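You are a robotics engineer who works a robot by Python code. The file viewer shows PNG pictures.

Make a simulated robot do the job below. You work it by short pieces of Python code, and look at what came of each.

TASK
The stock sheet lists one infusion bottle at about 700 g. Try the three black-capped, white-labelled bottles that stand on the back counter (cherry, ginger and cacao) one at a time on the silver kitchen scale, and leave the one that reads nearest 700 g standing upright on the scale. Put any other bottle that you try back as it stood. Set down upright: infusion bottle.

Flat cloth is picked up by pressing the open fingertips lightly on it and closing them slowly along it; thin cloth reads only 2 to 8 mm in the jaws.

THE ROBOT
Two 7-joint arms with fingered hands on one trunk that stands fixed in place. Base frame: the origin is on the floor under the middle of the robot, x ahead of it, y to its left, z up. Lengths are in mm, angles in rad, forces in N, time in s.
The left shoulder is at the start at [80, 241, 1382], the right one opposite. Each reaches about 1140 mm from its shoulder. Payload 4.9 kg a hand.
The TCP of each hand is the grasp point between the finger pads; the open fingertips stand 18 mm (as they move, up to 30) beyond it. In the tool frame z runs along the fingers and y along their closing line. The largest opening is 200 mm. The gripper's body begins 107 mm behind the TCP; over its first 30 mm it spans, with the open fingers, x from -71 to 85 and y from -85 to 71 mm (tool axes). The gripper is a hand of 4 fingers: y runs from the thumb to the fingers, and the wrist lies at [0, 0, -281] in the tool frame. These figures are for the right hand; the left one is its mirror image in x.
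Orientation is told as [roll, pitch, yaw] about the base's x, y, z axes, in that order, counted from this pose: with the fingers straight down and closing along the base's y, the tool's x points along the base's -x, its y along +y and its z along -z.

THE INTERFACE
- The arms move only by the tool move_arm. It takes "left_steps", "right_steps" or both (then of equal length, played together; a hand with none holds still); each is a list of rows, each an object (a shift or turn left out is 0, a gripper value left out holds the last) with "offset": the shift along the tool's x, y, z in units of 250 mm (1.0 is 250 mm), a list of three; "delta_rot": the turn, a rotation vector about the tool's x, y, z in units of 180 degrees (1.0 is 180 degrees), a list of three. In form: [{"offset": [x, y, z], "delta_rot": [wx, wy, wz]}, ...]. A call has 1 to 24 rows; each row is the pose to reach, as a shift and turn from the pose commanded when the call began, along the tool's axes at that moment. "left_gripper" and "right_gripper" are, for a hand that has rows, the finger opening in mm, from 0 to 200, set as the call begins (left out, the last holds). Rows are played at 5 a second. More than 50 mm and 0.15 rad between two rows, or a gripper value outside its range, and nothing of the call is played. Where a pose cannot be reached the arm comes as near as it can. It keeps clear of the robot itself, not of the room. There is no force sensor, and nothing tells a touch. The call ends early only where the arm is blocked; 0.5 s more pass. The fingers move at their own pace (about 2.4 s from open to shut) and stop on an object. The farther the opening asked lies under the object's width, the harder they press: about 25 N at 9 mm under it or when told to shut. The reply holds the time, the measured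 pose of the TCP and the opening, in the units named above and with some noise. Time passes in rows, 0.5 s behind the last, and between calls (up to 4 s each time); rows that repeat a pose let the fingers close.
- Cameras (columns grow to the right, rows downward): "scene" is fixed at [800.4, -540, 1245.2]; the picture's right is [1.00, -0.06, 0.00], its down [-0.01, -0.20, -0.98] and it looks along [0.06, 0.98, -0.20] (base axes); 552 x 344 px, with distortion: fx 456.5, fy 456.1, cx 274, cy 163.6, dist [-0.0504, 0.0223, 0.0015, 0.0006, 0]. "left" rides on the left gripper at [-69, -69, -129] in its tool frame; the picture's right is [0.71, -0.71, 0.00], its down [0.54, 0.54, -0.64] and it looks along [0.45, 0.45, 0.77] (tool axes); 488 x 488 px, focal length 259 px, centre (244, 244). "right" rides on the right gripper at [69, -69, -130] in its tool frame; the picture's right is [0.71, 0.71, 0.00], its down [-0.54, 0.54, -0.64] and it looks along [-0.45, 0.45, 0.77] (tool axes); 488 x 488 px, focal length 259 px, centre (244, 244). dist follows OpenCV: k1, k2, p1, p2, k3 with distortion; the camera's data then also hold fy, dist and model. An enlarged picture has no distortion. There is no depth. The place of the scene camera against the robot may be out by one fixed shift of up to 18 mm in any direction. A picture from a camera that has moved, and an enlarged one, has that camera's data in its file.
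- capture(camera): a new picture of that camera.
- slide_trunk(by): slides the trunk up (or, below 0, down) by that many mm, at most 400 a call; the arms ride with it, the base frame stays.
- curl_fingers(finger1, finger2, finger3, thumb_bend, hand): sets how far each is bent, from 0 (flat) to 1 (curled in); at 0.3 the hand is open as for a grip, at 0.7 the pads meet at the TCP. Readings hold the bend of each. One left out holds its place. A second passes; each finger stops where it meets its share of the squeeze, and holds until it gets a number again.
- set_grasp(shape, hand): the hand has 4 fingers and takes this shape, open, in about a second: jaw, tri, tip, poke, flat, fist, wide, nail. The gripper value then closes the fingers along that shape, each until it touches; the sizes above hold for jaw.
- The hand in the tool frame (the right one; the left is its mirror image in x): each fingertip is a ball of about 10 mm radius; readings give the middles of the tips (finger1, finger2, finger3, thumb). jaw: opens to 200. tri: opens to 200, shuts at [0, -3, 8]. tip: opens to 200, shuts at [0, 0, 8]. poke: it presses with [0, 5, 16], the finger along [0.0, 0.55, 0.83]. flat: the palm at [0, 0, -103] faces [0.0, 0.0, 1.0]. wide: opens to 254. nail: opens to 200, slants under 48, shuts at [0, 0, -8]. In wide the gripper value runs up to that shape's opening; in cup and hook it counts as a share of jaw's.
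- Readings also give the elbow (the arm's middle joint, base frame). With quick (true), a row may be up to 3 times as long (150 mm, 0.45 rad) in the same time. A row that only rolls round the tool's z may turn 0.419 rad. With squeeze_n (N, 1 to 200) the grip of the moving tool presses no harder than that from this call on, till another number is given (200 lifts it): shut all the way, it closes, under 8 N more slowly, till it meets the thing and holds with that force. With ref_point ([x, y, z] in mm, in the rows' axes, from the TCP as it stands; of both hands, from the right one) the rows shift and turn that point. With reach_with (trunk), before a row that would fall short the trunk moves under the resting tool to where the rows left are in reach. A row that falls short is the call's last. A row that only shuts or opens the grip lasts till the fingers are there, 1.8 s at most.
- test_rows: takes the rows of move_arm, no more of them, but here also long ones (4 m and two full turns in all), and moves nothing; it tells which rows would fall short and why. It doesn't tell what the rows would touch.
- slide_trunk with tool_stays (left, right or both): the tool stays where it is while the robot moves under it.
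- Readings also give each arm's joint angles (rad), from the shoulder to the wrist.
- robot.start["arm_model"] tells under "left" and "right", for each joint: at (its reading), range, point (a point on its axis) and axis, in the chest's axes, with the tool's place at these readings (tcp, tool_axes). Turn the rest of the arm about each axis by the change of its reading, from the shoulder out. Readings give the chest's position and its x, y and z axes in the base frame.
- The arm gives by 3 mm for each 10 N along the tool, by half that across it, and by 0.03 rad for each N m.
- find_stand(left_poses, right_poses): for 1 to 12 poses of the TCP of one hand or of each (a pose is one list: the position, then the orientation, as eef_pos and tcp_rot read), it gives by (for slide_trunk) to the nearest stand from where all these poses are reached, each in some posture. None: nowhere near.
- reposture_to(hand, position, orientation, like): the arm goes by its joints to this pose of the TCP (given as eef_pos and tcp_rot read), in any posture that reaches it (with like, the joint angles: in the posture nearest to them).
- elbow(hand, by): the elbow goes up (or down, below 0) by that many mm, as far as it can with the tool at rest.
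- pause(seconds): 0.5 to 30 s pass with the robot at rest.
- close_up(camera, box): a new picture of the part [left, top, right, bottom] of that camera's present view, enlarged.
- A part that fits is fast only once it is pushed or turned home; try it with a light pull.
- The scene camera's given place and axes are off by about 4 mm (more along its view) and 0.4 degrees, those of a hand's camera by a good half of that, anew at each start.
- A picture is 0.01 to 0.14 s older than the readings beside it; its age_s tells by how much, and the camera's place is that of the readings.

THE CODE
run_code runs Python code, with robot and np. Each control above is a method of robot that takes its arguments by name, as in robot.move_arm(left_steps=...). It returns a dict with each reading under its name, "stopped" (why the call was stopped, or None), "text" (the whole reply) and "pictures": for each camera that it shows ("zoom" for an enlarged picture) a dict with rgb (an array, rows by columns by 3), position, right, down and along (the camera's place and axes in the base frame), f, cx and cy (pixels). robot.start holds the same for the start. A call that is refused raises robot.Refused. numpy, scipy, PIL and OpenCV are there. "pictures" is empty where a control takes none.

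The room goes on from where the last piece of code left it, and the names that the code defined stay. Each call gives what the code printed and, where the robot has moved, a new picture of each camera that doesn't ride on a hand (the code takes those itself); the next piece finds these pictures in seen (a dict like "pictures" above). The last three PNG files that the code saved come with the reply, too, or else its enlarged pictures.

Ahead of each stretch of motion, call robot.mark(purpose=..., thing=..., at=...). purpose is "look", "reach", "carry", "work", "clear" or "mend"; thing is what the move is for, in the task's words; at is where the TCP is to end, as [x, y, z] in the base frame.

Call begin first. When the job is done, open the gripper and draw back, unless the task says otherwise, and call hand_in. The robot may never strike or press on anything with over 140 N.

Request:
begin()

```text
The code runs in /workdir/runs/start0.
t: 0.0
left_eef_pos: [653.4, 453.4, 1122.8]
left_tcp_rot: [0.001, 0.003, 0.0]
left_opening: 199.8
left_shape: jaw
left_bend: [0.3, 0.3, 0.3, 0.3]
left_fingertips: [[-109.5, 0.3, 7.5], [-0.5, 110.4, 8.4], [109.8, -0.5, 7.8], [-0.2, -109.6, 8.7]]
left_joint angles: [-0.405, 1.213, 1.171, 1.787, -1.269, -2.016, 0.332]
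left_elbow: [483.5, 108.8, 1240.2]
right_eef_pos: [669.4, -52.3, 1151.6]
right_tcp_rot: [-0.001, 0.0, 0.001]
right_opening: 199.8
right_shape: jaw
right_bend: [0.3, 0.3, 0.3, 0.3]
right_fingertips: [[108.7, 0.4, 7.8], [0.4, 109.3, 8.0], [-109.2, -0.5, 7.5], [-0.3, -109.6, 8.1]]
right_joint angles: [0.436, 1.272, -1.159, 1.759, 1.323, -2.016, -0.37]
right_elbow: [487.8, -390.3, 1267.7]
trunk travel left (down, up): [-400.0, 440.0]
chest position: [8.1, -0.1, 1382.0]
chest axes: [[1.0, 0.0004, -0.0055], [-0.0004, 1.0, 0.0], [0.0055, 0.0, 1.0]]
at 0 s; pictures: scene
```

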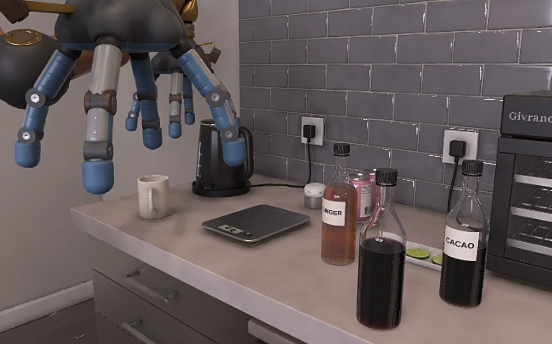

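```python
from PIL import Image
import json
print(robot.start.keys())
print({k:v for k,v in robot.start.items() if k not in ('pictures','text')})
def save(p,name,s=1):
    im=Image.fromarray(p['rgb'])
    if s!=1: im=im.resize((im.width*s,im.height*s),Image.LANCZOS)
    im.save(name)
P={}
for c in ['scene','left','right']:
    r=robot.capture(camera=c)
    p=r['pictures'][c]; P[c]=p
    print(c,{k:v for k,v in p.items() if k!='rgb'})
    save(p,c+'.png',2)
```

```text
dict_keys(['stopped', 'text', 't', 'left_eef_pos', 'left_tcp_rot', 'left_opening', 'left_shape', 'left_bend', 'left_fingertips', 'left_joint angles', 'left_elbow', 'right_eef_pos', 'right_tcp_rot', 'right_opening', 'right_shape', 'right_bend', 'right_fingertips', 'right_joint angles', 'right_elbow', 'trunk travel left (down, up)', 'chest position', 'chest axes', 'pictures', 'arm_model'])
{'stopped': None, 't': 0.0, 'left_eef_pos': [653.4, 453.4, 1122.8], 'left_tcp_rot': [0.001, 0.003, 0.0], 'left_opening': 199.8, 'left_shape': 'jaw', 'left_bend': [0.3, 0.3, 0.3, 0.3], 'left_fingertips': [[-109.5, 0.3, 7.5], [-0.5, 110.4, 8.4], [109.8, -0.5, 7.8], [-0.2, -109.6, 8.7]], 'left_joint angles': [-0.405, 1.213, 1.171, 1.787, -1.269, -2.016, 0.332], 'left_elbow': [483.5, 108.8, 1240.2], 'right_eef_pos': [669.4, -52.3, 1151.6], 'right_tcp_rot': [-0.001, 0.0, 0.001], 'right_opening': 199.8, 'right_shape': 'jaw', 'right_bend': [0.3, 0.3, 0.3, 0.3], 'right_fingertips': [[108.7, 0.4, 7.8], [0.4, 109.3, 8.0], [-109.2, -0.5, 7.5], [-0.3, -109.6, 8.1]], 'right_joint angles': [0.436, 1.272, -1.159, 1.759, 1.323, -2.016, -0.37], 'right_elbow': [487.8, -390.3, 1267.7], 'trunk travel left (down, up)': [-400.0, 440.0], 'chest position': [8.1, -0.1, 1382.0], 'chest axes': [[1.0, 0.0004, -0.0055], [-0.0004, 1.0, 0.0], [0.0055, 0.0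, 1.0]], 'arm_model': {'left': {'at': [-0.40527, 1.21231, 1.17059, 1.78722, -1.26868, -2.01603, 0.33249], 'range': [[-1.8675, 1.8675], [-1.15192, 2.16421], [-2.56563, 2.56563], [0.03491, 2.56563], [-2.86234, 2.86234], [-2.00713, 2.00713], [-3.00197, 3.00197]], 'point': [[71.9, 240.9, 110.9], [72.5, 240.9, 0.6], [188.2, 191.4, -45.9], [478.3, 108.7, -139.1], [555.8, 213.5, -92.5], [637.3, 453.0, 29.1], [638.0, 453.0, -40.9]], 'axis': [[-0.0055, 0.0, 1.0], [-0.3942, -0.919, -0.0022], [-0.8625, 0.3691, 0.3462], [0.1387, -0.4855, 0.8632], [-0.2901, -0.8533, -0.4333], [0.9453, -0.3261, 0.0094], [-0.0098, 0.0002, 1.0]], 'slides': [False, False, False, False, False, False, False], 'tcp': [640.0, 453.0, -251.6], 'tool_axes': [[-1.0, -0.0002, -0.0098], [-0.0002, 1.0, -0.0002], [0.0098, -0.0002, -1.0]]}, 'right': {'at': [0.43651, 1.27269, -1.1582, 1.75877, 1.32296, -2.01568, -0.36931], 'range': [[-1.8675, 1.8675], [-1.15192, 2.16421], [-2.56563, 2.56563], [0.03491, 2.56563], [-2.86234, 2.86234], [-2.00713, 2.00713], [-3.00197, 3.00197]], 'point': [[71.9, -241.0, 110.9], [72.5, -241.0, 0.6], [188.9, -295.2, -38.2], [480.9, -389.3, -112.7], [562.4, -288.5, -64.3], [652.5, -52.1, 57.3], [653.2, -52.1, -12.7]], 'axis': [[0.0055, 0.0, -1.0], [-0.4227, -0.9063, -0.0023], [0.8679, -0.4041, -0.289], [0.0696, -0.4771, 0.8761], [0.321, 0.8422, 0.4332], [0.9327, -0.3604, 0.0096], [0.0101, -0.0005, -0.9999]], 'slides': [False, False, False, False, False, False, False], 'tcp': [655.4, -52.2, -223.4], 'tool_axes': [[-0.9999, -0.0005, -0.0101], [-0.0005, 1.0, -0.0005], [0.0101, -0.0005, -0.9999]]}}}
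scene {'position': array([ 800.4, -540. , 1245.2]), 'right': array([ 0.9982, -0.0597,  0.    ]), 'down': array([-0.012 , -0.2006, -0.9796]), 'along': array([ 0.0585,  0.9779, -0.201 ]), 'f': 456.5, 'cx': 274.0, 'cy': 163.6, 'fy': 456.1, 'dist': array([-0.0504,  0.0223,  0.0015,  0.0006,  0.    ]), 'model': 'radial', 'age_s': 0.032}
left {'position': array([ 721.3,  384.3, 1253.5]), 'right': array([-0.7082, -0.7061,  0.0012]), 'down': array([-0.5405,  0.5431,  0.6426]), 'along': array([-0.4544,  0.4544, -0.7662]), 'f': 258.6, 'cx': 244.0, 'cy': 244.0, 'age_s': 0.046}
right {'position': array([ 598.4, -120.6, 1281.7]), 'right': array([-7.079e-01,  7.064e-01, -5.000e-04]), 'down': array([0.5406, 0.5422, 0.6432]), 'along': array([ 0.4547,  0.455 , -0.7657]), 'f': 258.6, 'cx': 244.0, 'cy': 244.0, 'age_s': 0.042}
at 0 s; pictures: scene.png, left.png, right.png
```

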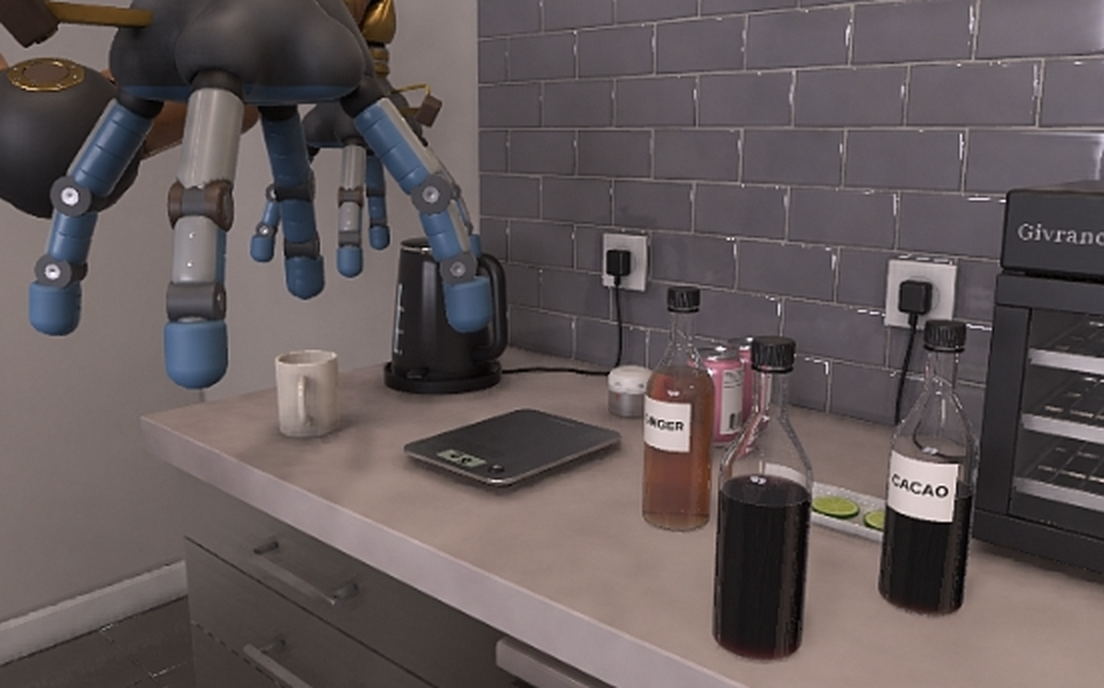

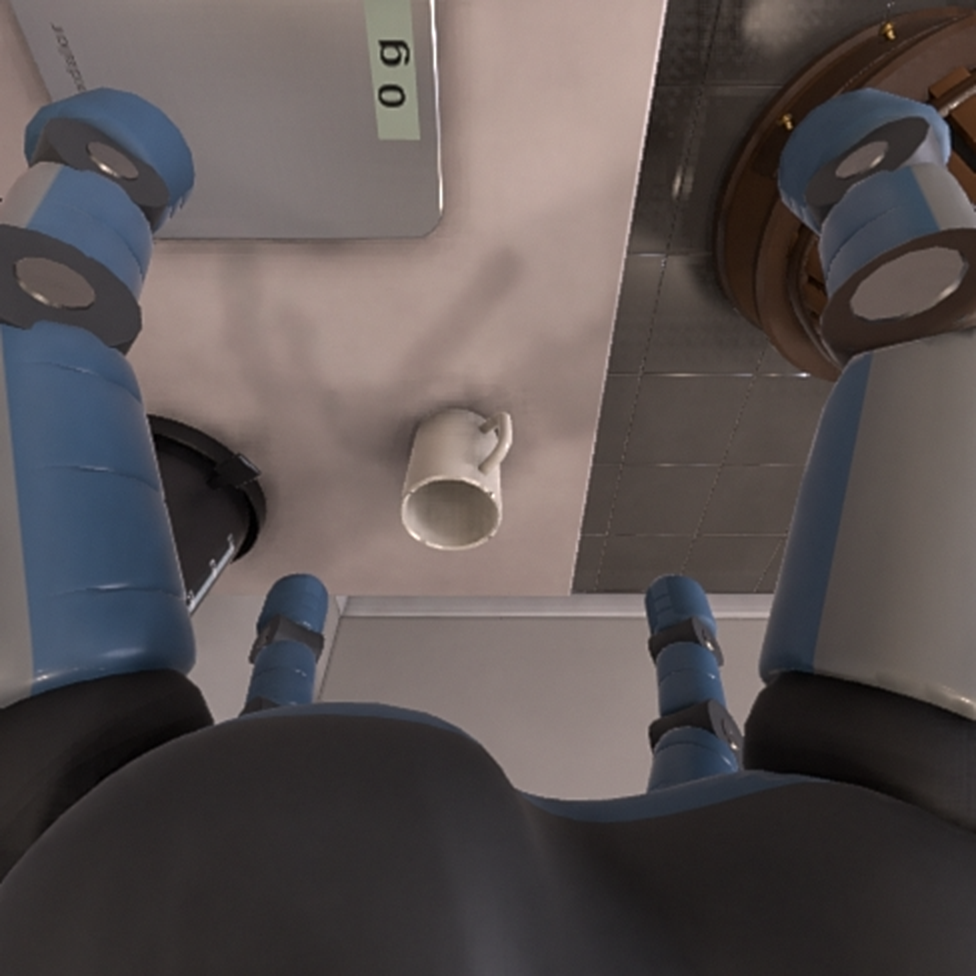

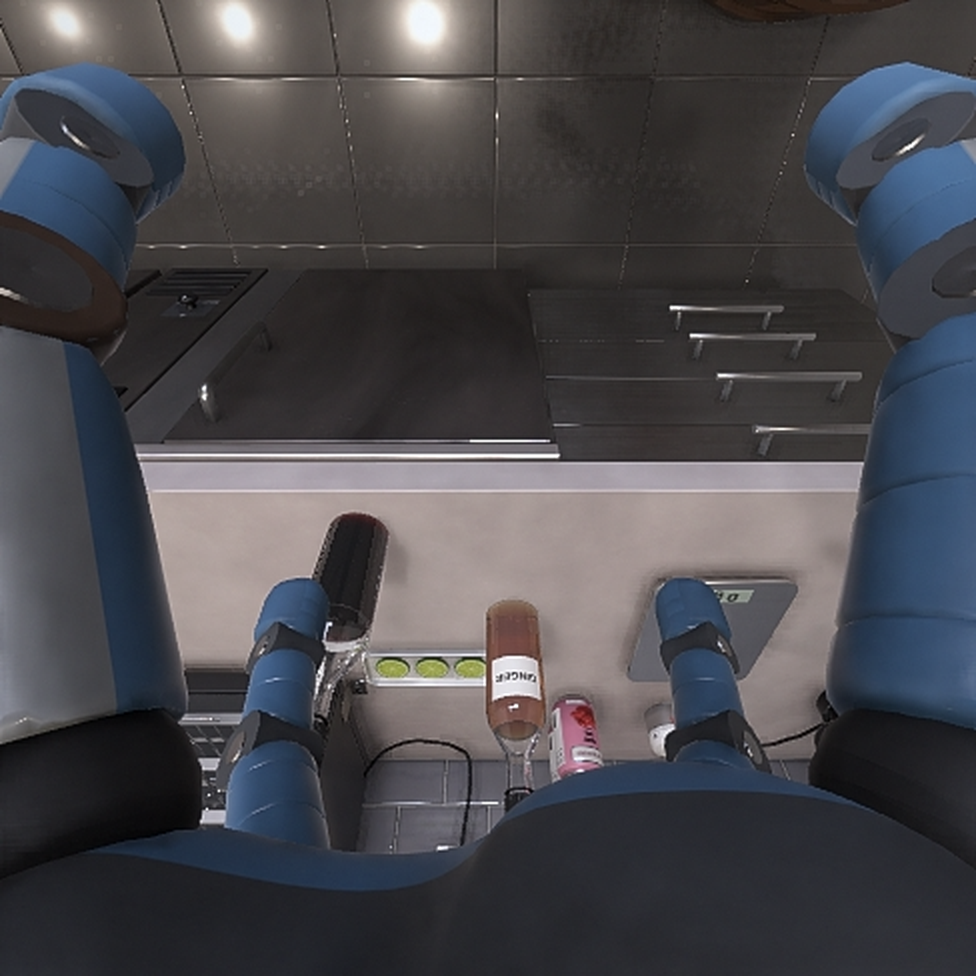

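```python
Z={}
for n,c,b in [('a','scene',[300,130,500,340]),('b','scene',[190,170,340,270]),('c','right',[130,220,410,440])]:
    r=robot.close_up(camera=c,box=b)
    p=r['pictures']['zoom']; Z[n]=p
    print(n,p['rgb'].shape,{k:v for k,v in p.items() if k!='rgb'})
    save(p,n+'.png',1)
```

```text
a (347, 552, 3) {'position': array([ 800.4, -540. , 1245.2]), 'right': array([ 0.9982, -0.0597,  0.    ]), 'down': array([-0.012 , -0.2006, -0.9796]), 'along': array([ 0.0585,  0.9779, -0.201 ]), 'f': 742.3, 'cx': 69.9, 'cy': 55.5, 'age_s': 0.032}
b (347, 552, 3) {'position': array([ 800.4, -540. , 1245.2]), 'right': array([ 0.9982, -0.0597,  0.    ]), 'down': array([-0.012 , -0.2006, -0.9796]), 'along': array([ 0.0585,  0.9779, -0.201 ]), 'f': 1575.1, 'cx': 307.3, 'cy': -22.1, 'age_s': 0.032}
c (488, 488, 3) {'position': array([ 598.4, -120.6, 1281.7]), 'right': array([-7.079e-01,  7.064e-01, -5.000e-04]), 'down': array([0.5406, 0.5422, 0.6432]), 'along': array([ 0.4547,  0.455 , -0.7657]), 'f': 450.8, 'cx': 198.7, 'cy': 94.1, 'age_s': 0.042}
at 0 s; pictures: a.png, b.png, c.png
```

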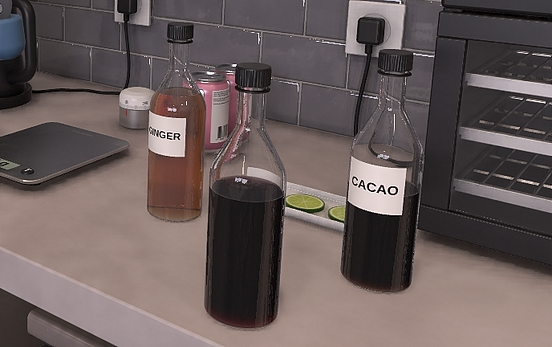

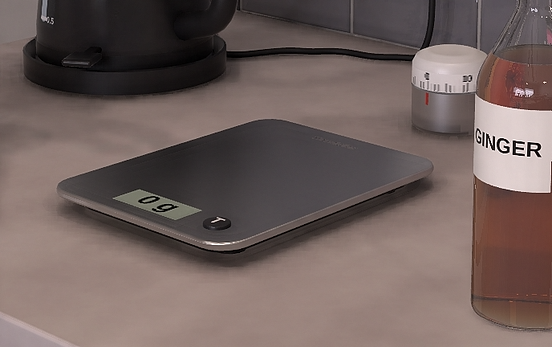

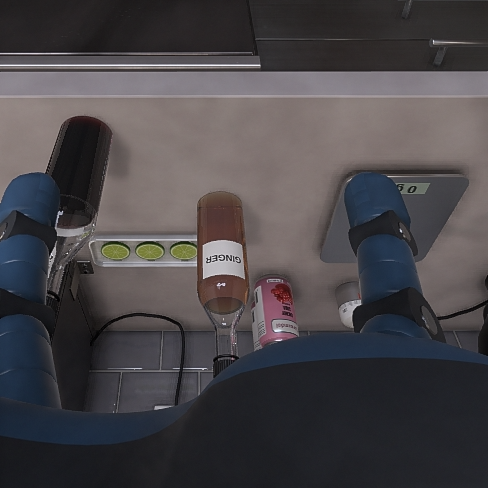

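```python
import cv2
def ray(p,u,v):
    if 'dist' in p and p.get('dist') is not None:
        K=np.array([[p['f'],0,p['cx']],[0,p.get('fy',p['f']),p['cy']],[0,0,1]])
        x,y=cv2.undistortPoints(np.array([[[u,v]]],float),K,np.array(p['dist']))[0,0]
    else:
        x,y=(u-p['cx'])/p['f'],(v-p['cy'])/p['f']
    d=p['along']+x*p['right']+y*p['down']
    return np.array(p['position'],float),d/np.linalg.norm(d)
def onz(p,u,v,z):
    o,d=ray(p,u,v); return o+d*(z-o[2])/d[2]
def tri(*obs):
    A=np.zeros((3,3));b=np.zeros(3);R=[]
    for p,u,v in obs:
        o,d=ray(p,u,v);M=np.eye(3)-np.outer(d,d);A+=M;b+=M@o;R.append((o,M))
    X=np.linalg.solve(A,b)
    return X.round(1),[round(float(np.linalg.norm(M@(X-o))),1) for o,M in R]
def proj(p,X):
    d=np.array(X,float)-p['position'];x=d@p['right']/(d@p['along']);y=d@p['down']/(d@p['along'])
    if p.get('dist') is not None:
        k1,k2,p1,p2,k3=p['dist'];r2=x*x+y*y;s=1+k1*r2+k2*r2*r2
        x,y=x*s+2*p1*x*y+p2*(r2+2*x*x),y*s+p1*(r2+2*y*y)+2*p2*x*y
    return np.array([p['cx']+p['f']*x,p['cy']+p.get('fy',p['f'])*y])
print('display 0 (left/right/scene)',tri((P['left'],391/2,96/2),(Z['c'],411,188),(Z['b'],148,200)))
print('display 0 (left/right)',tri((P['left'],391/2,96/2),(Z['c'],411,188)))
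print('counter corner',tri((P['left'],571/2,595/2),(P['scene'],141/2,417/2)))
print('mug rim',tri((P['left'],452/2,513/2),(P['scene'],307/2,357/2)))
print('lime',tri((Z['c'],149,250),(Z['a'],304,202)))
print('lime',tri((Z['c'],184,250),(Z['a'],304,202)))
print('ginger label',tri((Z['c'],223,258),(Z['a'],164,135)))
for n,c,b in [('g','scene',[305,135,385,275]),('ch','scene',[340,160,420,335]),('ca','scene',[425,150,505,315])]:
    r=robot.close_up(camera=c,box=b)
    p=r['pictures']['zoom']; Z[n]=p
    print(n,p['rgb'].shape,{k:v for k,v in p.items() if k in('f','cx','cy')})
    save(p,n+'.png',2)
```

```text
display 0 (left/right/scene) (array([748.1, 435.2, 895.3]), [1.8, 6.4, 8.0])
display 0 (left/right) (array([744.8, 435.4, 891.3]), [2.0, 2.0])
counter corner (array([327.3, 647.3, 886.1]), [0.4, 0.4])
mug rim (array([564.4, 579.5, 981.9]), [2.1, 2.1])
lime (array([1137.8,  301.4,  880.2]), [4.6, 4.6])
lime (array([1179.4,  415.8,  823.7]), [13.2, 13.2])
ginger label (array([957.1, 281.3, 976.4]), [4.6, 4.6])
g (347, 552, 3) {'f': 1124.6, 'cx': 100.4, 'cy': 70.8}
ch (347, 552, 3) {'f': 895.0, 'cx': 66.7, 'cy': 7.2}
ca (347, 552, 3) {'f': 945.2, 'cx': -61.7, 'cy': 28.8}
at 0 s; pictures: g.png, ch.png, ca.png
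```

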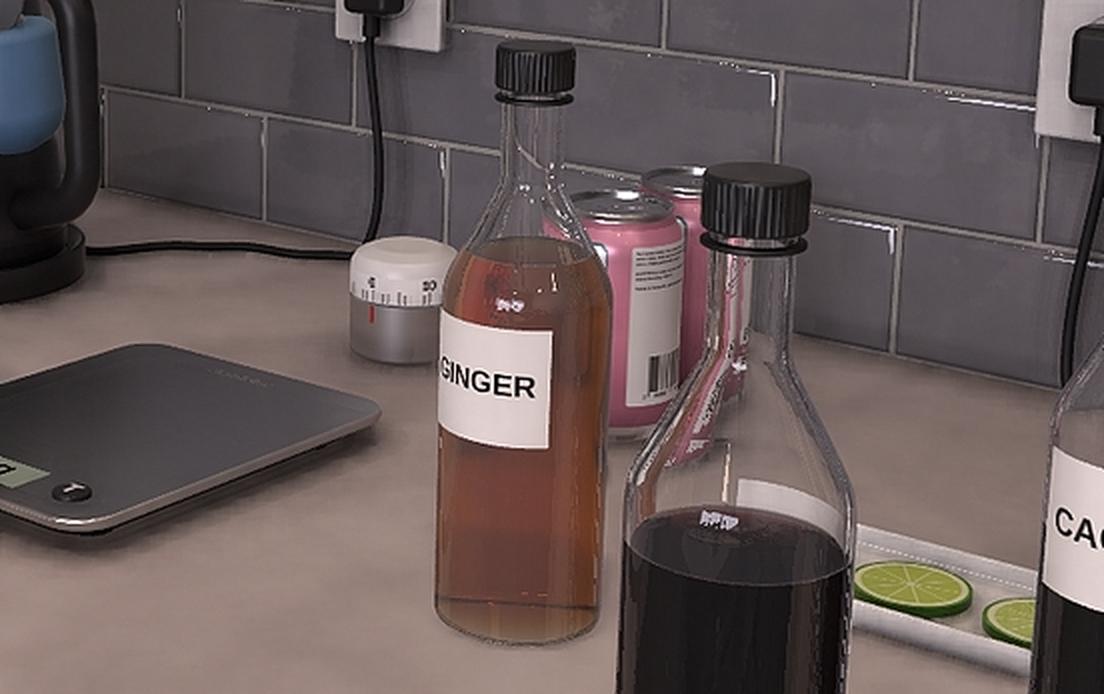

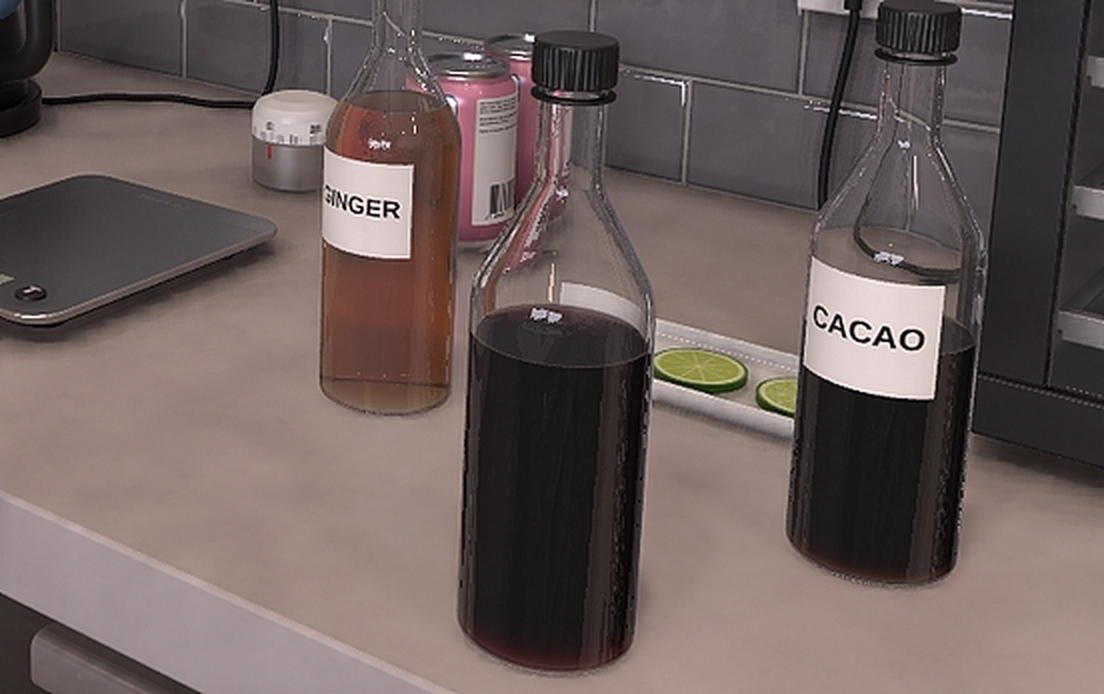

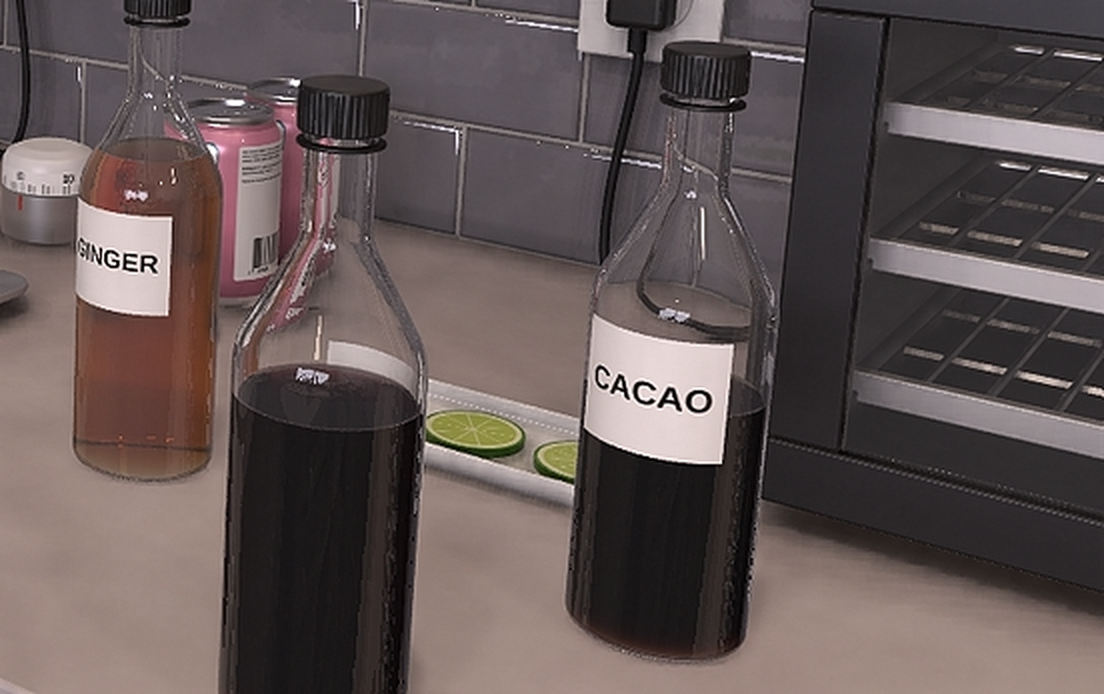

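```python
def plane(p,a,b):
    o,d1=ray(p,*a);_,d2=ray(p,*b);n=np.cross(d1,d2);n/=np.linalg.norm(n);return o,n
def hit(p,u,v,pl):
    o,d=ray(p,u,v);return o+d*((pl[0]-o)@pl[1])/(d@pl[1])
plR=plane(P['right'],(170/2,491/2),(850/2,491/2))
for uv in [(667/2,0),(620/2,290/2),(571/2,595/2)]:
    print(hit(P['left'],*uv,plR).round(1))
for uv in [(141/2,417/2),(460/2,548/2),(700/2,666/2)]:
    print('scene',hit(P['scene'],*uv,plR).round(1))
for n,c,b in [('r1','right',[140,240,220,370]),('r2','right',[220,285,310,415]),('l1','left',[60,0,260,140])]:
    r=robot.close_up(camera=c,box=b)
    p=r['pictures']['zoom']; Z[n]=p
    print(n,p['rgb'].shape,{k:v for k,v in p.items() if k in('f','cx','cy')})
    save(p,n+'.png',2)
```

```text
[668.7 300.4 872.6]
[559.9 409.3 872.2]
[311.3 657.7 871.7]
scene [365.2 552.7 914.5]
scene [771.3 125.8 932.8]
scene [934.2  -0.  902.3]
r1 (488, 488, 3) {'f': 970.9, 'cx': 484.2, 'cy': 15.0}
r2 (488, 488, 3) {'f': 970.9, 'cx': 165.2, 'cy': -153.9}
l1 (488, 488, 3) {'f': 631.1, 'cx': 449.0, 'cy': 595.4}
at 0 s; pictures: r1.png, r2.png, l1.png
```

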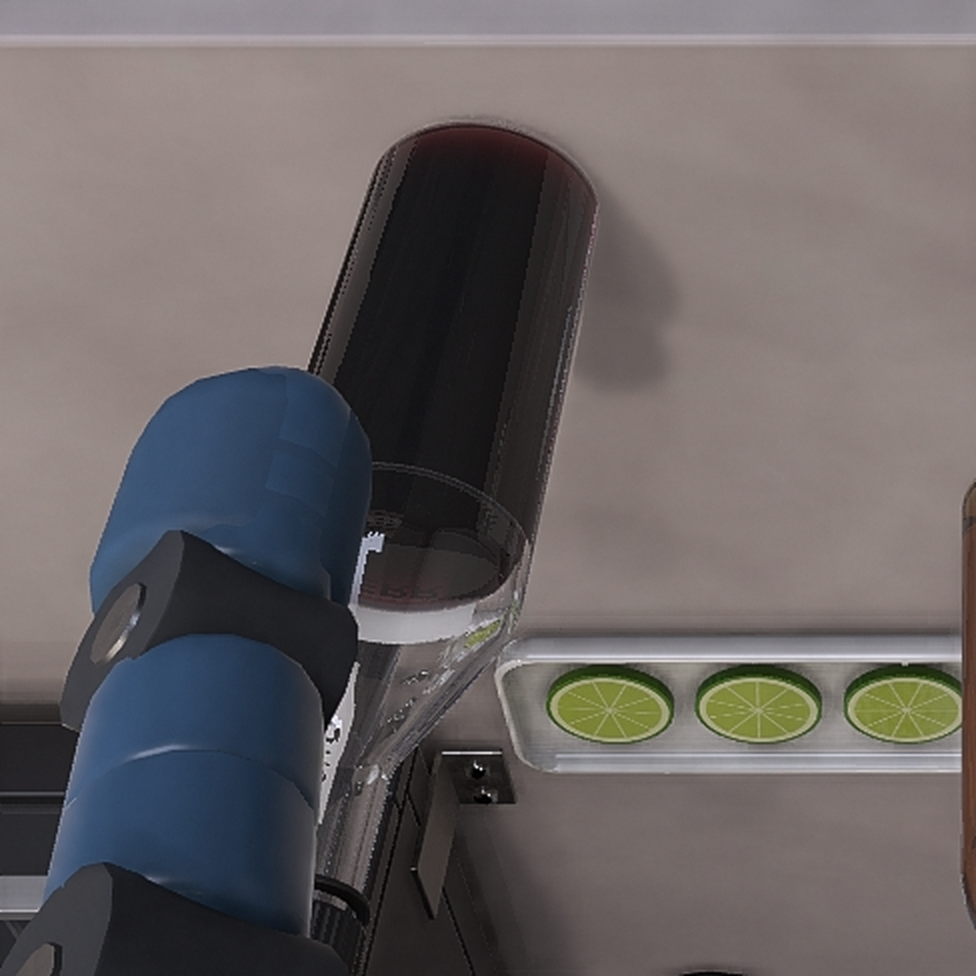

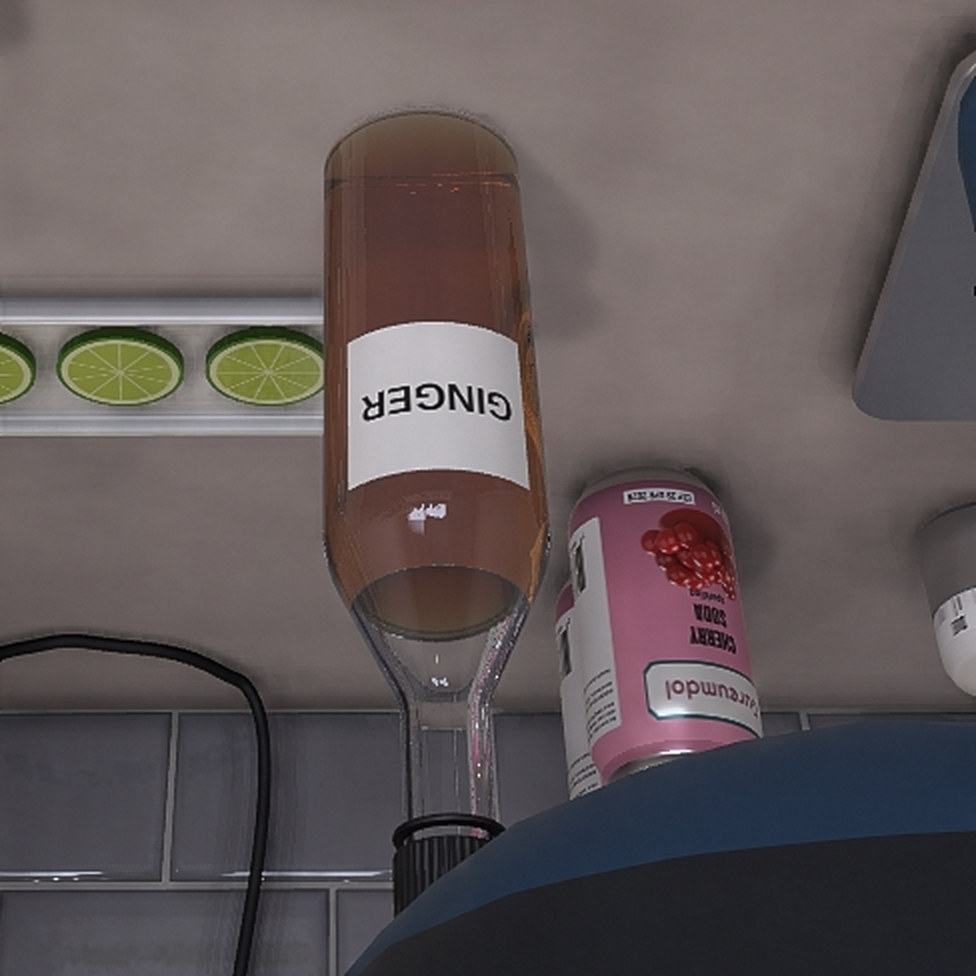

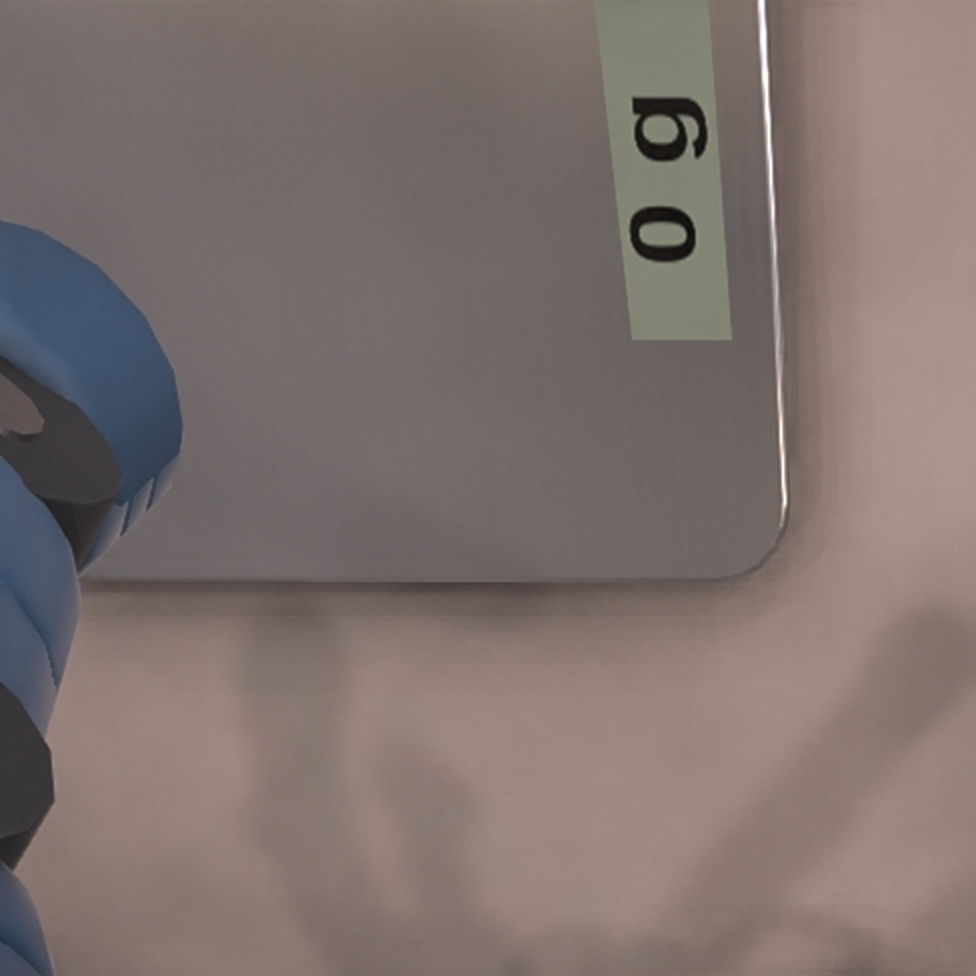

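```python
ZC=872
print('disp0',tri((Z['l1'],662/2,235/2),(Z['c'],411,188)))
print('scale corners right', [onz(Z['c'],*uv,891).round(1) for uv in [(470,175),(346,172),(319,263)]])
print('scale corners left', [onz(Z['l1'],*uv,891).round(1) for uv in [(790/2,578/2),(100/2,581/2),(762/2,0)]], onz(P['left'],15/2,0,891))
print('scale corners scene', [onz(Z['b'],*uv,891).round(1) for uv in [(50,189),(220,248),(440,162),(265,116)]])
print('0 scene',onz(Z['b'],148,200,891), 'T', onz(Z['b'],217,221,893))
print('limes right',[onz(Z['r1'],u/2,v/2,880).round(1) for u,v in[(609,709),(758,709),(906,709)]],onz(Z['r2'],268/2,371/2,880))
print('limes scene',onz(Z['ch'],697/2,368/2,880))
def circ(p,pts,z):
    X=np.array([onz(p,u/2,v/2,z)[:2] for u,v in pts])
    A=np.c_[2*X,np.ones(len(X))];s=np.linalg.lstsq(A,(X**2).sum(1),rcond=None)[0]
    return s[:2].round(1),round(np.sqrt(s[2]+s[:2]@s[:2]),1)
def axis(p,L,R):
    # vertical tangent planes
    o=p['position'];a=[]
    for uv in (L,R):
        _,d=ray(p,uv[0]/2,uv[1]/2);a.append(np.arctan2(d[1],d[0]))
    return o[:2],(a[0]+a[1])/2,abs(a[0]-a[1])/2
def cross2(a,b):
    d1=np.array([np.cos(a[1]),np.sin(a[1])]);d2=np.array([np.cos(b[1]),np.sin(b[1])])
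    t=np.linalg.solve(np.c_[d1,-d2],b[0]-a[0]);return (a[0]+t[0]*d1).round(1),t[0]*np.sin(a[2]),t[1]*np.sin(b[2])
gR=axis(Z['r2'],(323,400),(537,400)); gS=axis(Z['g'],(437,500),(604,500))
cR=axis(Z['r1'],(334,300),(583,300)); cS=axis(Z['ch'],(465,480),(646,480))
print('ginger',cross2(gR,gS),'cherry',cross2(cR,cS))
def byfront(p,ax,uv,z=ZC):
    X=onz(p,uv[0]/2,uv[1]/2,z);dist=np.linalg.norm(X[:2]-ax[0]);D=dist/(1-np.sin(ax[2]))
    return (ax[0]+D*np.array([np.cos(ax[1]),np.sin(ax[1])])).round(1),D*np.sin(ax[2])
print('ginger R',byfront(Z['r2'],gR,(418,108)),'S',byfront(Z['g'],gS,(515,647)))
print('cherry R',byfront(Z['r1'],cR,(497,118)),'S',byfront(Z['ch'],cS,(543,677)))
kS=axis(Z['ca'],(574,500),(759,500))
print('cacao S',byfront(Z['ca'],kS,(652,660)))
```

```text
disp0 (array([744.7, 435.3, 891.4]), [1.9, 1.9])
scale corners right [array([673.9, 466.4, 891. ]), array([787.5, 344.6, 891. ]), array([947. , 509.7, 891. ])]
scale corners left [array([677.1, 468.7, 891. ]), array([806.9, 599.1, 891. ]), array([756.1, 389.1, 891. ])] [906.89192759 539.39998669 891.        ]
scale corners scene [array([687.2, 484.1, 891. ]), array([801.5, 368.9, 891. ]), array([958.9, 525.9, 891. ]), array([838.2, 647.6, 891. ])]
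0 scene [754.29183102 458.11726904 891.        ] T [799.82141223 410.3866989  893.        ]
limes right [array([1174. ,  261.2,  880. ]), array([1133.6,  301.4,  880. ]), array([1093.5,  341.4,  880. ])] [1093.37900525  341.26089204  880.        ]
limes scene [1143.30083667  311.15933781  880.        ]
ginger (array([979.2, 305.5]), np.float64(33.97807408974795), np.float64(33.08599628768248)) cherry (array([995. ,  71.5]), np.float64(33.483332645994345), np.float64(32.82150887944364))
ginger R (array([972.1, 297.5]), np.float64(33.34342328277556)) S (array([980.6, 311.9]), np.float64(33.33597664666034))
cherry R (array([988.7,  68.4]), np.float64(32.95184665532092)) S (array([998. ,  80.9]), np.float64(33.32794808347296))
cacao S (array([1152.8,  136.7]), np.float64(33.31839891357193))
at 0 s; pictures: none, as the robot has not moved
```

```python
SH=np.array([-9.,-13.,0])
def S(p):
    q=dict(p);q['position']=np.array(p['position'])+SH;return q
B={'ginger':np.array([972,298.]),'cherry':np.array([988.8,68.2]),'cacao':np.array([1143.6,123.7])}
def hgt(p,u,v,c):
    o,d=ray(p,u/2,v/2);t=((c-o[:2])@d[:2])/(d[:2]@d[:2]);X=o+t*d
    return round(X[2]-ZC,1),round(float(np.linalg.norm(X[:2]-c)),1)
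p=S(Z['ch'])
for nm,uv in dict(captopL=(533,42),captopR=(620,43),capbotL=(531,82),capbotR=(617,83),ringL=(531,93),ringR=(616,95),neckL=(539,130),neckR=(604,130),neckbL=(536,178),neckbR=(603,178),shL=(500,235),shR=(632,240),sh2L=(473,280),sh2R=(654,290),bodyL=(470,320),bodyR=(654,320),liq=(470,335)).items():
    print(nm,hgt(p,*uv,B['cherry']))
print('ginger top',hgt(S(Z['g']),536,48,B['ginger']),'liq',hgt(S(Z['g']),462,255,B['ginger']))
print('cacao top',hgt(S(Z['ca']),706,50,B['cacao']),'liq',hgt(S(Z['ca']),766,405,B['cacao']))
uv_=lambda X:np.array([(X[0]-X[1])*.7071,(X[0]+X[1])*.7071,X[2]]).round(0)
for nm,(pp,u,v) in dict(oven_fl=(S(Z['ca']),762/2,497/2),oven_fr=(S(Z['ca']),1100/2,585/2),ovenR=(Z['r1'],30/2,725/2),can=(Z['r2'],640/2,468/2),kettle=(P['left'],265/2,510/2),mug=(P['left'],460/2,410/2),wall=(Z['r2'],100/2,712/2)).items():
    X=onz(pp,u,v,ZC);print(nm,X.round(0),uv_(X))
for n,c,b in [('h1','scene',[0,0,260,200]),('h2','scene',[110,0,250,145])]:
    r=robot.close_up(camera=c,box=b)
    p=r['pictures']['zoom']; Z[n]=p
    print(n,p['rgb'].shape,{k:v for k,v in p.items() if k in('f','cx','cy')})
    save(p,n+'.png',2)
```

```text
captopL (np.float64(232.6), 15.1)
captopR (np.float64(233.9), 15.4)
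capbotL (np.float64(217.7), 15.2)
capbotR (np.float64(219.1), 15.1)
ringL (np.float64(213.5), 15.0)
ringR (np.float64(214.6), 15.0)
neckL (np.float64(199.7), 11.5)
neckR (np.float64(201.3), 11.5)
neckbL (np.float64(181.4), 11.8)
neckbR (np.float64(183.2), 12.1)
shL (np.float64(158.6), 23.9)
shR (np.float64(160.6), 23.5)
sh2L (np.float64(140.4), 33.1)
sh2R (np.float64(142.4), 32.3)
bodyL (np.float64(124.5), 33.6)
bodyR (np.float64(130.8), 32.9)
liq (np.float64(118.5), 33.4)
ginger top (np.float64(233.7), 0.3) liq (np.float64(150.2), 26.2)
cacao top (np.float64(233.2), 0.5) liq (np.float64(97.6), 32.6)
oven_fl [1247.  233.  872.] [ 717. 1047.  872.]
oven_fr [1343.  142.  872.] [ 849. 1050.  872.]
ovenR [1356.  115.  872.] [ 878. 1040.  872.]
can [1048.  511.  872.] [ 379. 1102.  872.]
kettle [633. 788. 872.] [-110. 1004.  872.]
mug [573. 566. 872.] [  5. 806. 872.]
wall [1386.  508.  872.] [ 621. 1339.  872.]
h1 (347, 552, 3) {'f': 773.6, 'cx': 502.2, 'cy': 284.2}
h2 (347, 552, 3) {'f': 1072.1, 'cx': 499.3, 'cy': 390.2}
at 0 s; pictures: h1.png, h2.png
```

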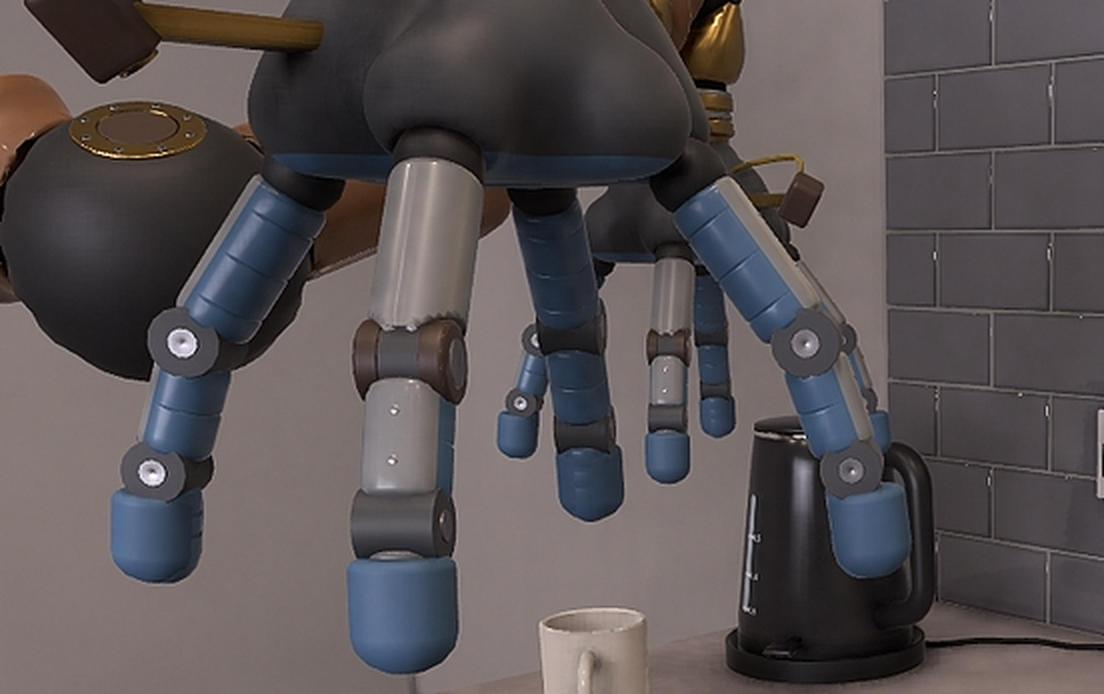

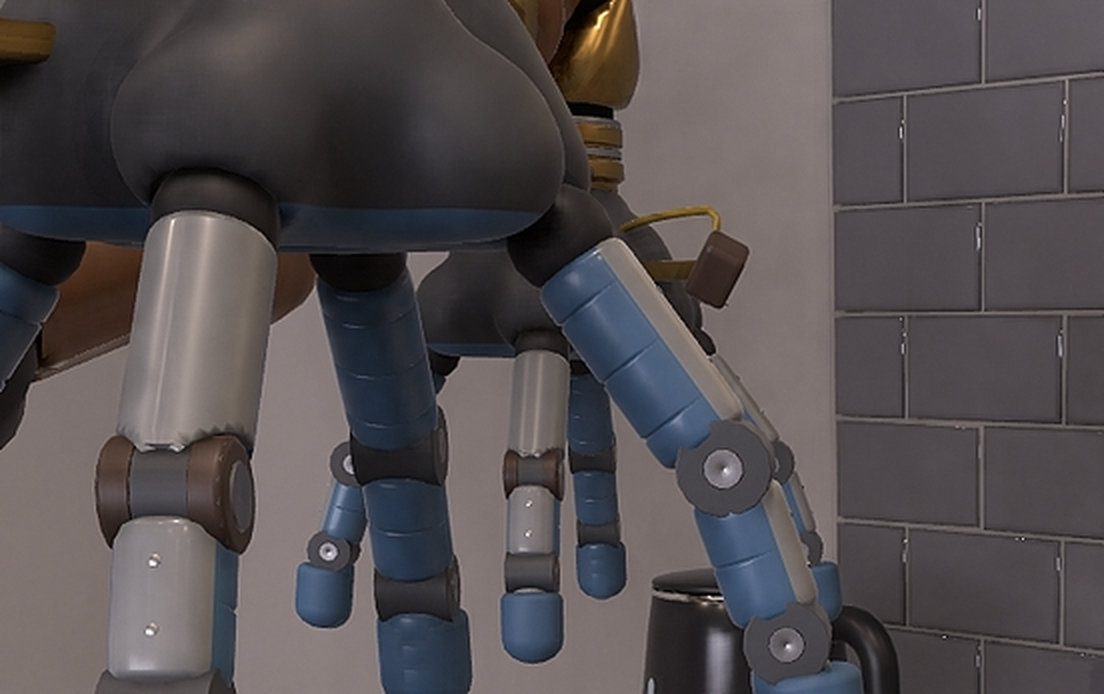

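```python
from scipy.spatial.transform import Rotation as Rot, Slerp
from scipy.interpolate import CubicSpline, PchipInterpolator
R0=np.diag([-1.,1,-1])
def R_of(rpy): return Rot.from_euler('xyz',rpy).as_matrix()@R0
def rpy_of(R): return Rot.from_matrix(R@R0.T).as_euler('xyz')
def Rh(psi,th=10):
    ps,t=np.radians([psi,th])
    z=np.array([np.cos(t)*np.cos(ps),np.cos(t)*np.sin(ps),-np.sin(t)])
    w=np.array([np.sin(t)*np.cos(ps),np.sin(t)*np.sin(ps),np.cos(t)])
    l=np.array([-np.sin(ps),np.cos(ps),0])
    return np.c_[(-w-l)/2**.5,(-w+l)/2**.5,z]
def dirv(psi): return np.array([np.cos(np.radians(psi)),np.sin(np.radians(psi)),0])
CMD={'p':np.array(robot.start['left_eef_pos']),'R':R_of([0,0.002,0])}
def path(wps,step=38,rstep=0.12,ease=(1,1),n=None):
    ps=np.array([CMD['p']]+[w[0] for w in wps],float);Rs=Rot.from_matrix([CMD['R']]+[w[1] for w in wps])
    seg=np.maximum(np.linalg.norm(np.diff(ps,axis=0),axis=1)/step,(Rs[:-1].inv()*Rs[1:]).magnitude()/rstep)
    s=np.r_[0,np.cumsum(np.maximum(seg,1e-3))]
    f=PchipInterpolator(s,ps);sl=Slerp(s,Rs)
    ss=np.linspace(0,s[-1],600);pp=f(ss);rr=sl(ss)
    c=np.r_[0,np.cumsum(np.maximum(np.linalg.norm(np.diff(pp,axis=0),axis=1)/step,(rr[:-1].inv()*rr[1:]).magnitude()/rstep)+1e-9)]
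    a=[0.35,0.7] if ease[0] else [];b=[0.7,0.42,0.18] if ease[1] else []
    if n is None: n=int(np.ceil(max(c[-1]-sum(a)-sum(b),0)))+len(a)+len(b)
    wts=np.array(a+[1]*(n-len(a)-len(b))+b);t=np.cumsum(wts)/wts.sum()*c[-1]
    q=np.clip(np.interp(t,c,ss),0,s[-1])
    return [(f(x),sl(x).as_matrix()) for x in q]
def rows(poses):
    return [{'offset':(CMD['R'].T@(p-CMD['p'])/250).tolist(),'delta_rot':(Rot.from_matrix(CMD['R'].T@R).as_rotvec()/np.pi).tolist()} for p,R in poses]
LAST={}
def show(r):
    LAST.update(r)
    R=R_of(r['left_tcp_rot']);z=R[:,2];w=-(R[:,0]+R[:,1])/2**.5;l=(R[:,1]-R[:,0])/2**.5
    print('t',r['t'],'stopped',r['stopped'],'pos',r['left_eef_pos'],'err',(np.array(r['left_eef_pos'])-CMD['p']).round(1),
      'yaw/tilt/roll',np.degrees([np.arctan2(z[1],z[0]),-np.arcsin(z[2]),np.arcsin(l[2])]).round(1),'open',r['left_opening'])
    print(' tips',r['left_fingertips'],'bend',r['left_bend'])
    print(' q',r['left_joint angles'],'elbow',r['left_elbow'],'chest',r['chest position'])
def go(poses,grip=None,**kw):
    a=dict(left_steps=rows(poses),**kw)
    if grip is not None:a['left_gripper']=grip
    r=robot.move_arm(**a)
    CMD['p'],CMD['R']=np.array(poses[-1][0]),np.array(poses[-1][1])
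    show(r)
    if r['stopped']: print(r['text'])
    return r
def shot(c,name=None,s=2):
    p=robot.capture(camera=c)['pictures'][c]
    if name: save(p,name+'.png',s)
    return p
def zoom(c,box,name=None,s=2):
    p=robot.close_up(camera=c,box=box)['pictures']['zoom']
    if name: save(p,name+'.png',s)
    return p
H=92;Z0=7
def gp(c,psi,zb=ZC): return np.r_[c,zb+H]-Z0*dirv(psi)
SC=np.array([812.,491.])
G=gp(B['ginger'],8)
pre=G-105*dirv(8)+[0,0,22]
ps=path([(np.array([770,330,1075.]),Rot.from_matrix(Slerp([0,1],Rot.from_matrix([CMD['R'],Rh(8)]))(0.66).as_matrix()).as_matrix()),(pre,Rh(8))],step=42,rstep=0.13)
print(len(ps))
for p,R in ps: print(p.round(0),(p-281*R[:,2]).round(0))
print(robot.test_rows(left_steps=rows(ps))['text'])
T=[ps[-1],(G,Rh(8)),(G+[0,0,60],Rh(8)),(gp(SC,8,891),Rh(8)),(gp(B['cherry'],-25)-110*dirv(-25),Rh(-25)),(gp(B['cherry'],-25),Rh(-25)),(gp(B['cacao'],-23)+[0,0,220],Rh(-23)),(gp(B['cacao'],-23),Rh(-23))]
print(robot.test_rows(left_steps=rows(T))['text'])
print(robot.find_stand(left_poses=[list(p)+list(rpy_of(R)) for p,R in T])['text'])
```

```text
16
[ 657.  448. 1123.] [ 647.  451. 1404.]
[ 663.  437. 1122.] [ 633.  446. 1401.]
[ 674.  421. 1120.] [ 615.  437. 1394.]
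[ 686.  406. 1116.] [ 598.  427. 1382.]
[ 699.  392. 1111.] [ 583.  416. 1366.]
[ 712.  378. 1105.] [ 570.  403. 1346.]
[ 727.  364. 1098.] [ 559.  389. 1322.]
[ 742.  352. 1090.] [ 551.  373. 1295.]
[ 758.  339. 1082.] [ 546.  355. 1265.]
[ 774.  327. 1073.] [ 543.  337. 1233.]
[ 792.  316. 1059.] [ 546.  317. 1195.]
[ 811.  305. 1040.] [ 553.  296. 1150.]
[ 832.  295. 1017.] [ 565.  274. 1101.]
[ 848.  288. 1001.] [ 576.  258. 1066.]
[857. 284. 990.] [ 584.  248. 1044.]
[861. 282. 986.] [ 587.  244. 1035.]
every row is in reach
left fingertips at the last pose, as now bent (base frame): [[869.0, 362.0, 1063.0], [843.0, 358.0, 910.0], [864.0, 204.0, 910.0], [891.0, 208.0, 1063.0]]
left hand would fall short: row 8 (row 8: the arm is stretched; short by 40.0 mm and 0.0 rad; the last pose is in reach with the trunk moved by -50.0 mm; with reach_with the robot looks for a place from which the rows are in reach)
left fingertips at the last pose, as now bent (base frame): [[1185.0, 189.0, 1042.0], [1161.0, 200.0, 888.0], [1100.0, 57.0, 888.0], [1124.0, 46.0, 1042.0]]
by: -200.0
at 0 s; pictures: scene
```

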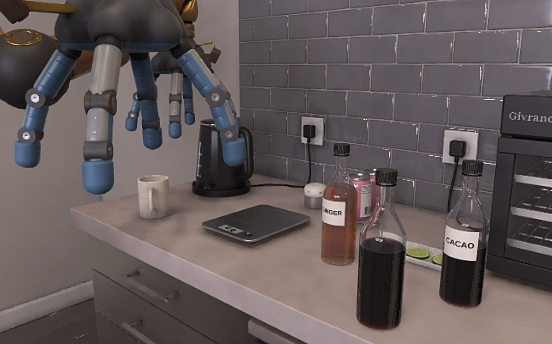

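```python
robot.mark(purpose='reach',thing='ginger infusion bottle',at=G.round(0).tolist())
r=go(ps,grip=142)
pl=shot('left','left');psn=zoom('scene',[120,90,420,290],'z')
print({k:v for k,v in pl.items() if k!='rgb'})
```

```text
t 4.2 stopped None pos [859.9, 281.4, 988.8] err [-1.2 -1.   2.8] yaw/tilt/roll [ 8.1 10.   0.1] open 141.4
 tips [[-81.5, 0.4, 7.2], [-0.6, 81.1, 8.3], [80.9, 0.6, 8.1], [0.1, -80.8, 9.0]] bend [0.42, 0.42, 0.42, 0.42]
 q [-0.934, 1.187, 2.042, 1.778, 0.569, -0.871, 0.48] elbow [350.5, -65.3, 1197.6] chest [7.0, -1.1, 1382.5]
{'position': array([ 750.5,  265.9, 1107.8]), 'right': array([ 0.14  , -0.9901, -0.0021]), 'down': array([-0.7574, -0.1057, -0.6444]), 'along': array([ 0.6379,  0.0918, -0.7647]), 'f': 258.6, 'cx': 244.0, 'cy': 244.0, 'age_s': 0.045}
at 4 s; pictures: scene, left.png, z.png
```

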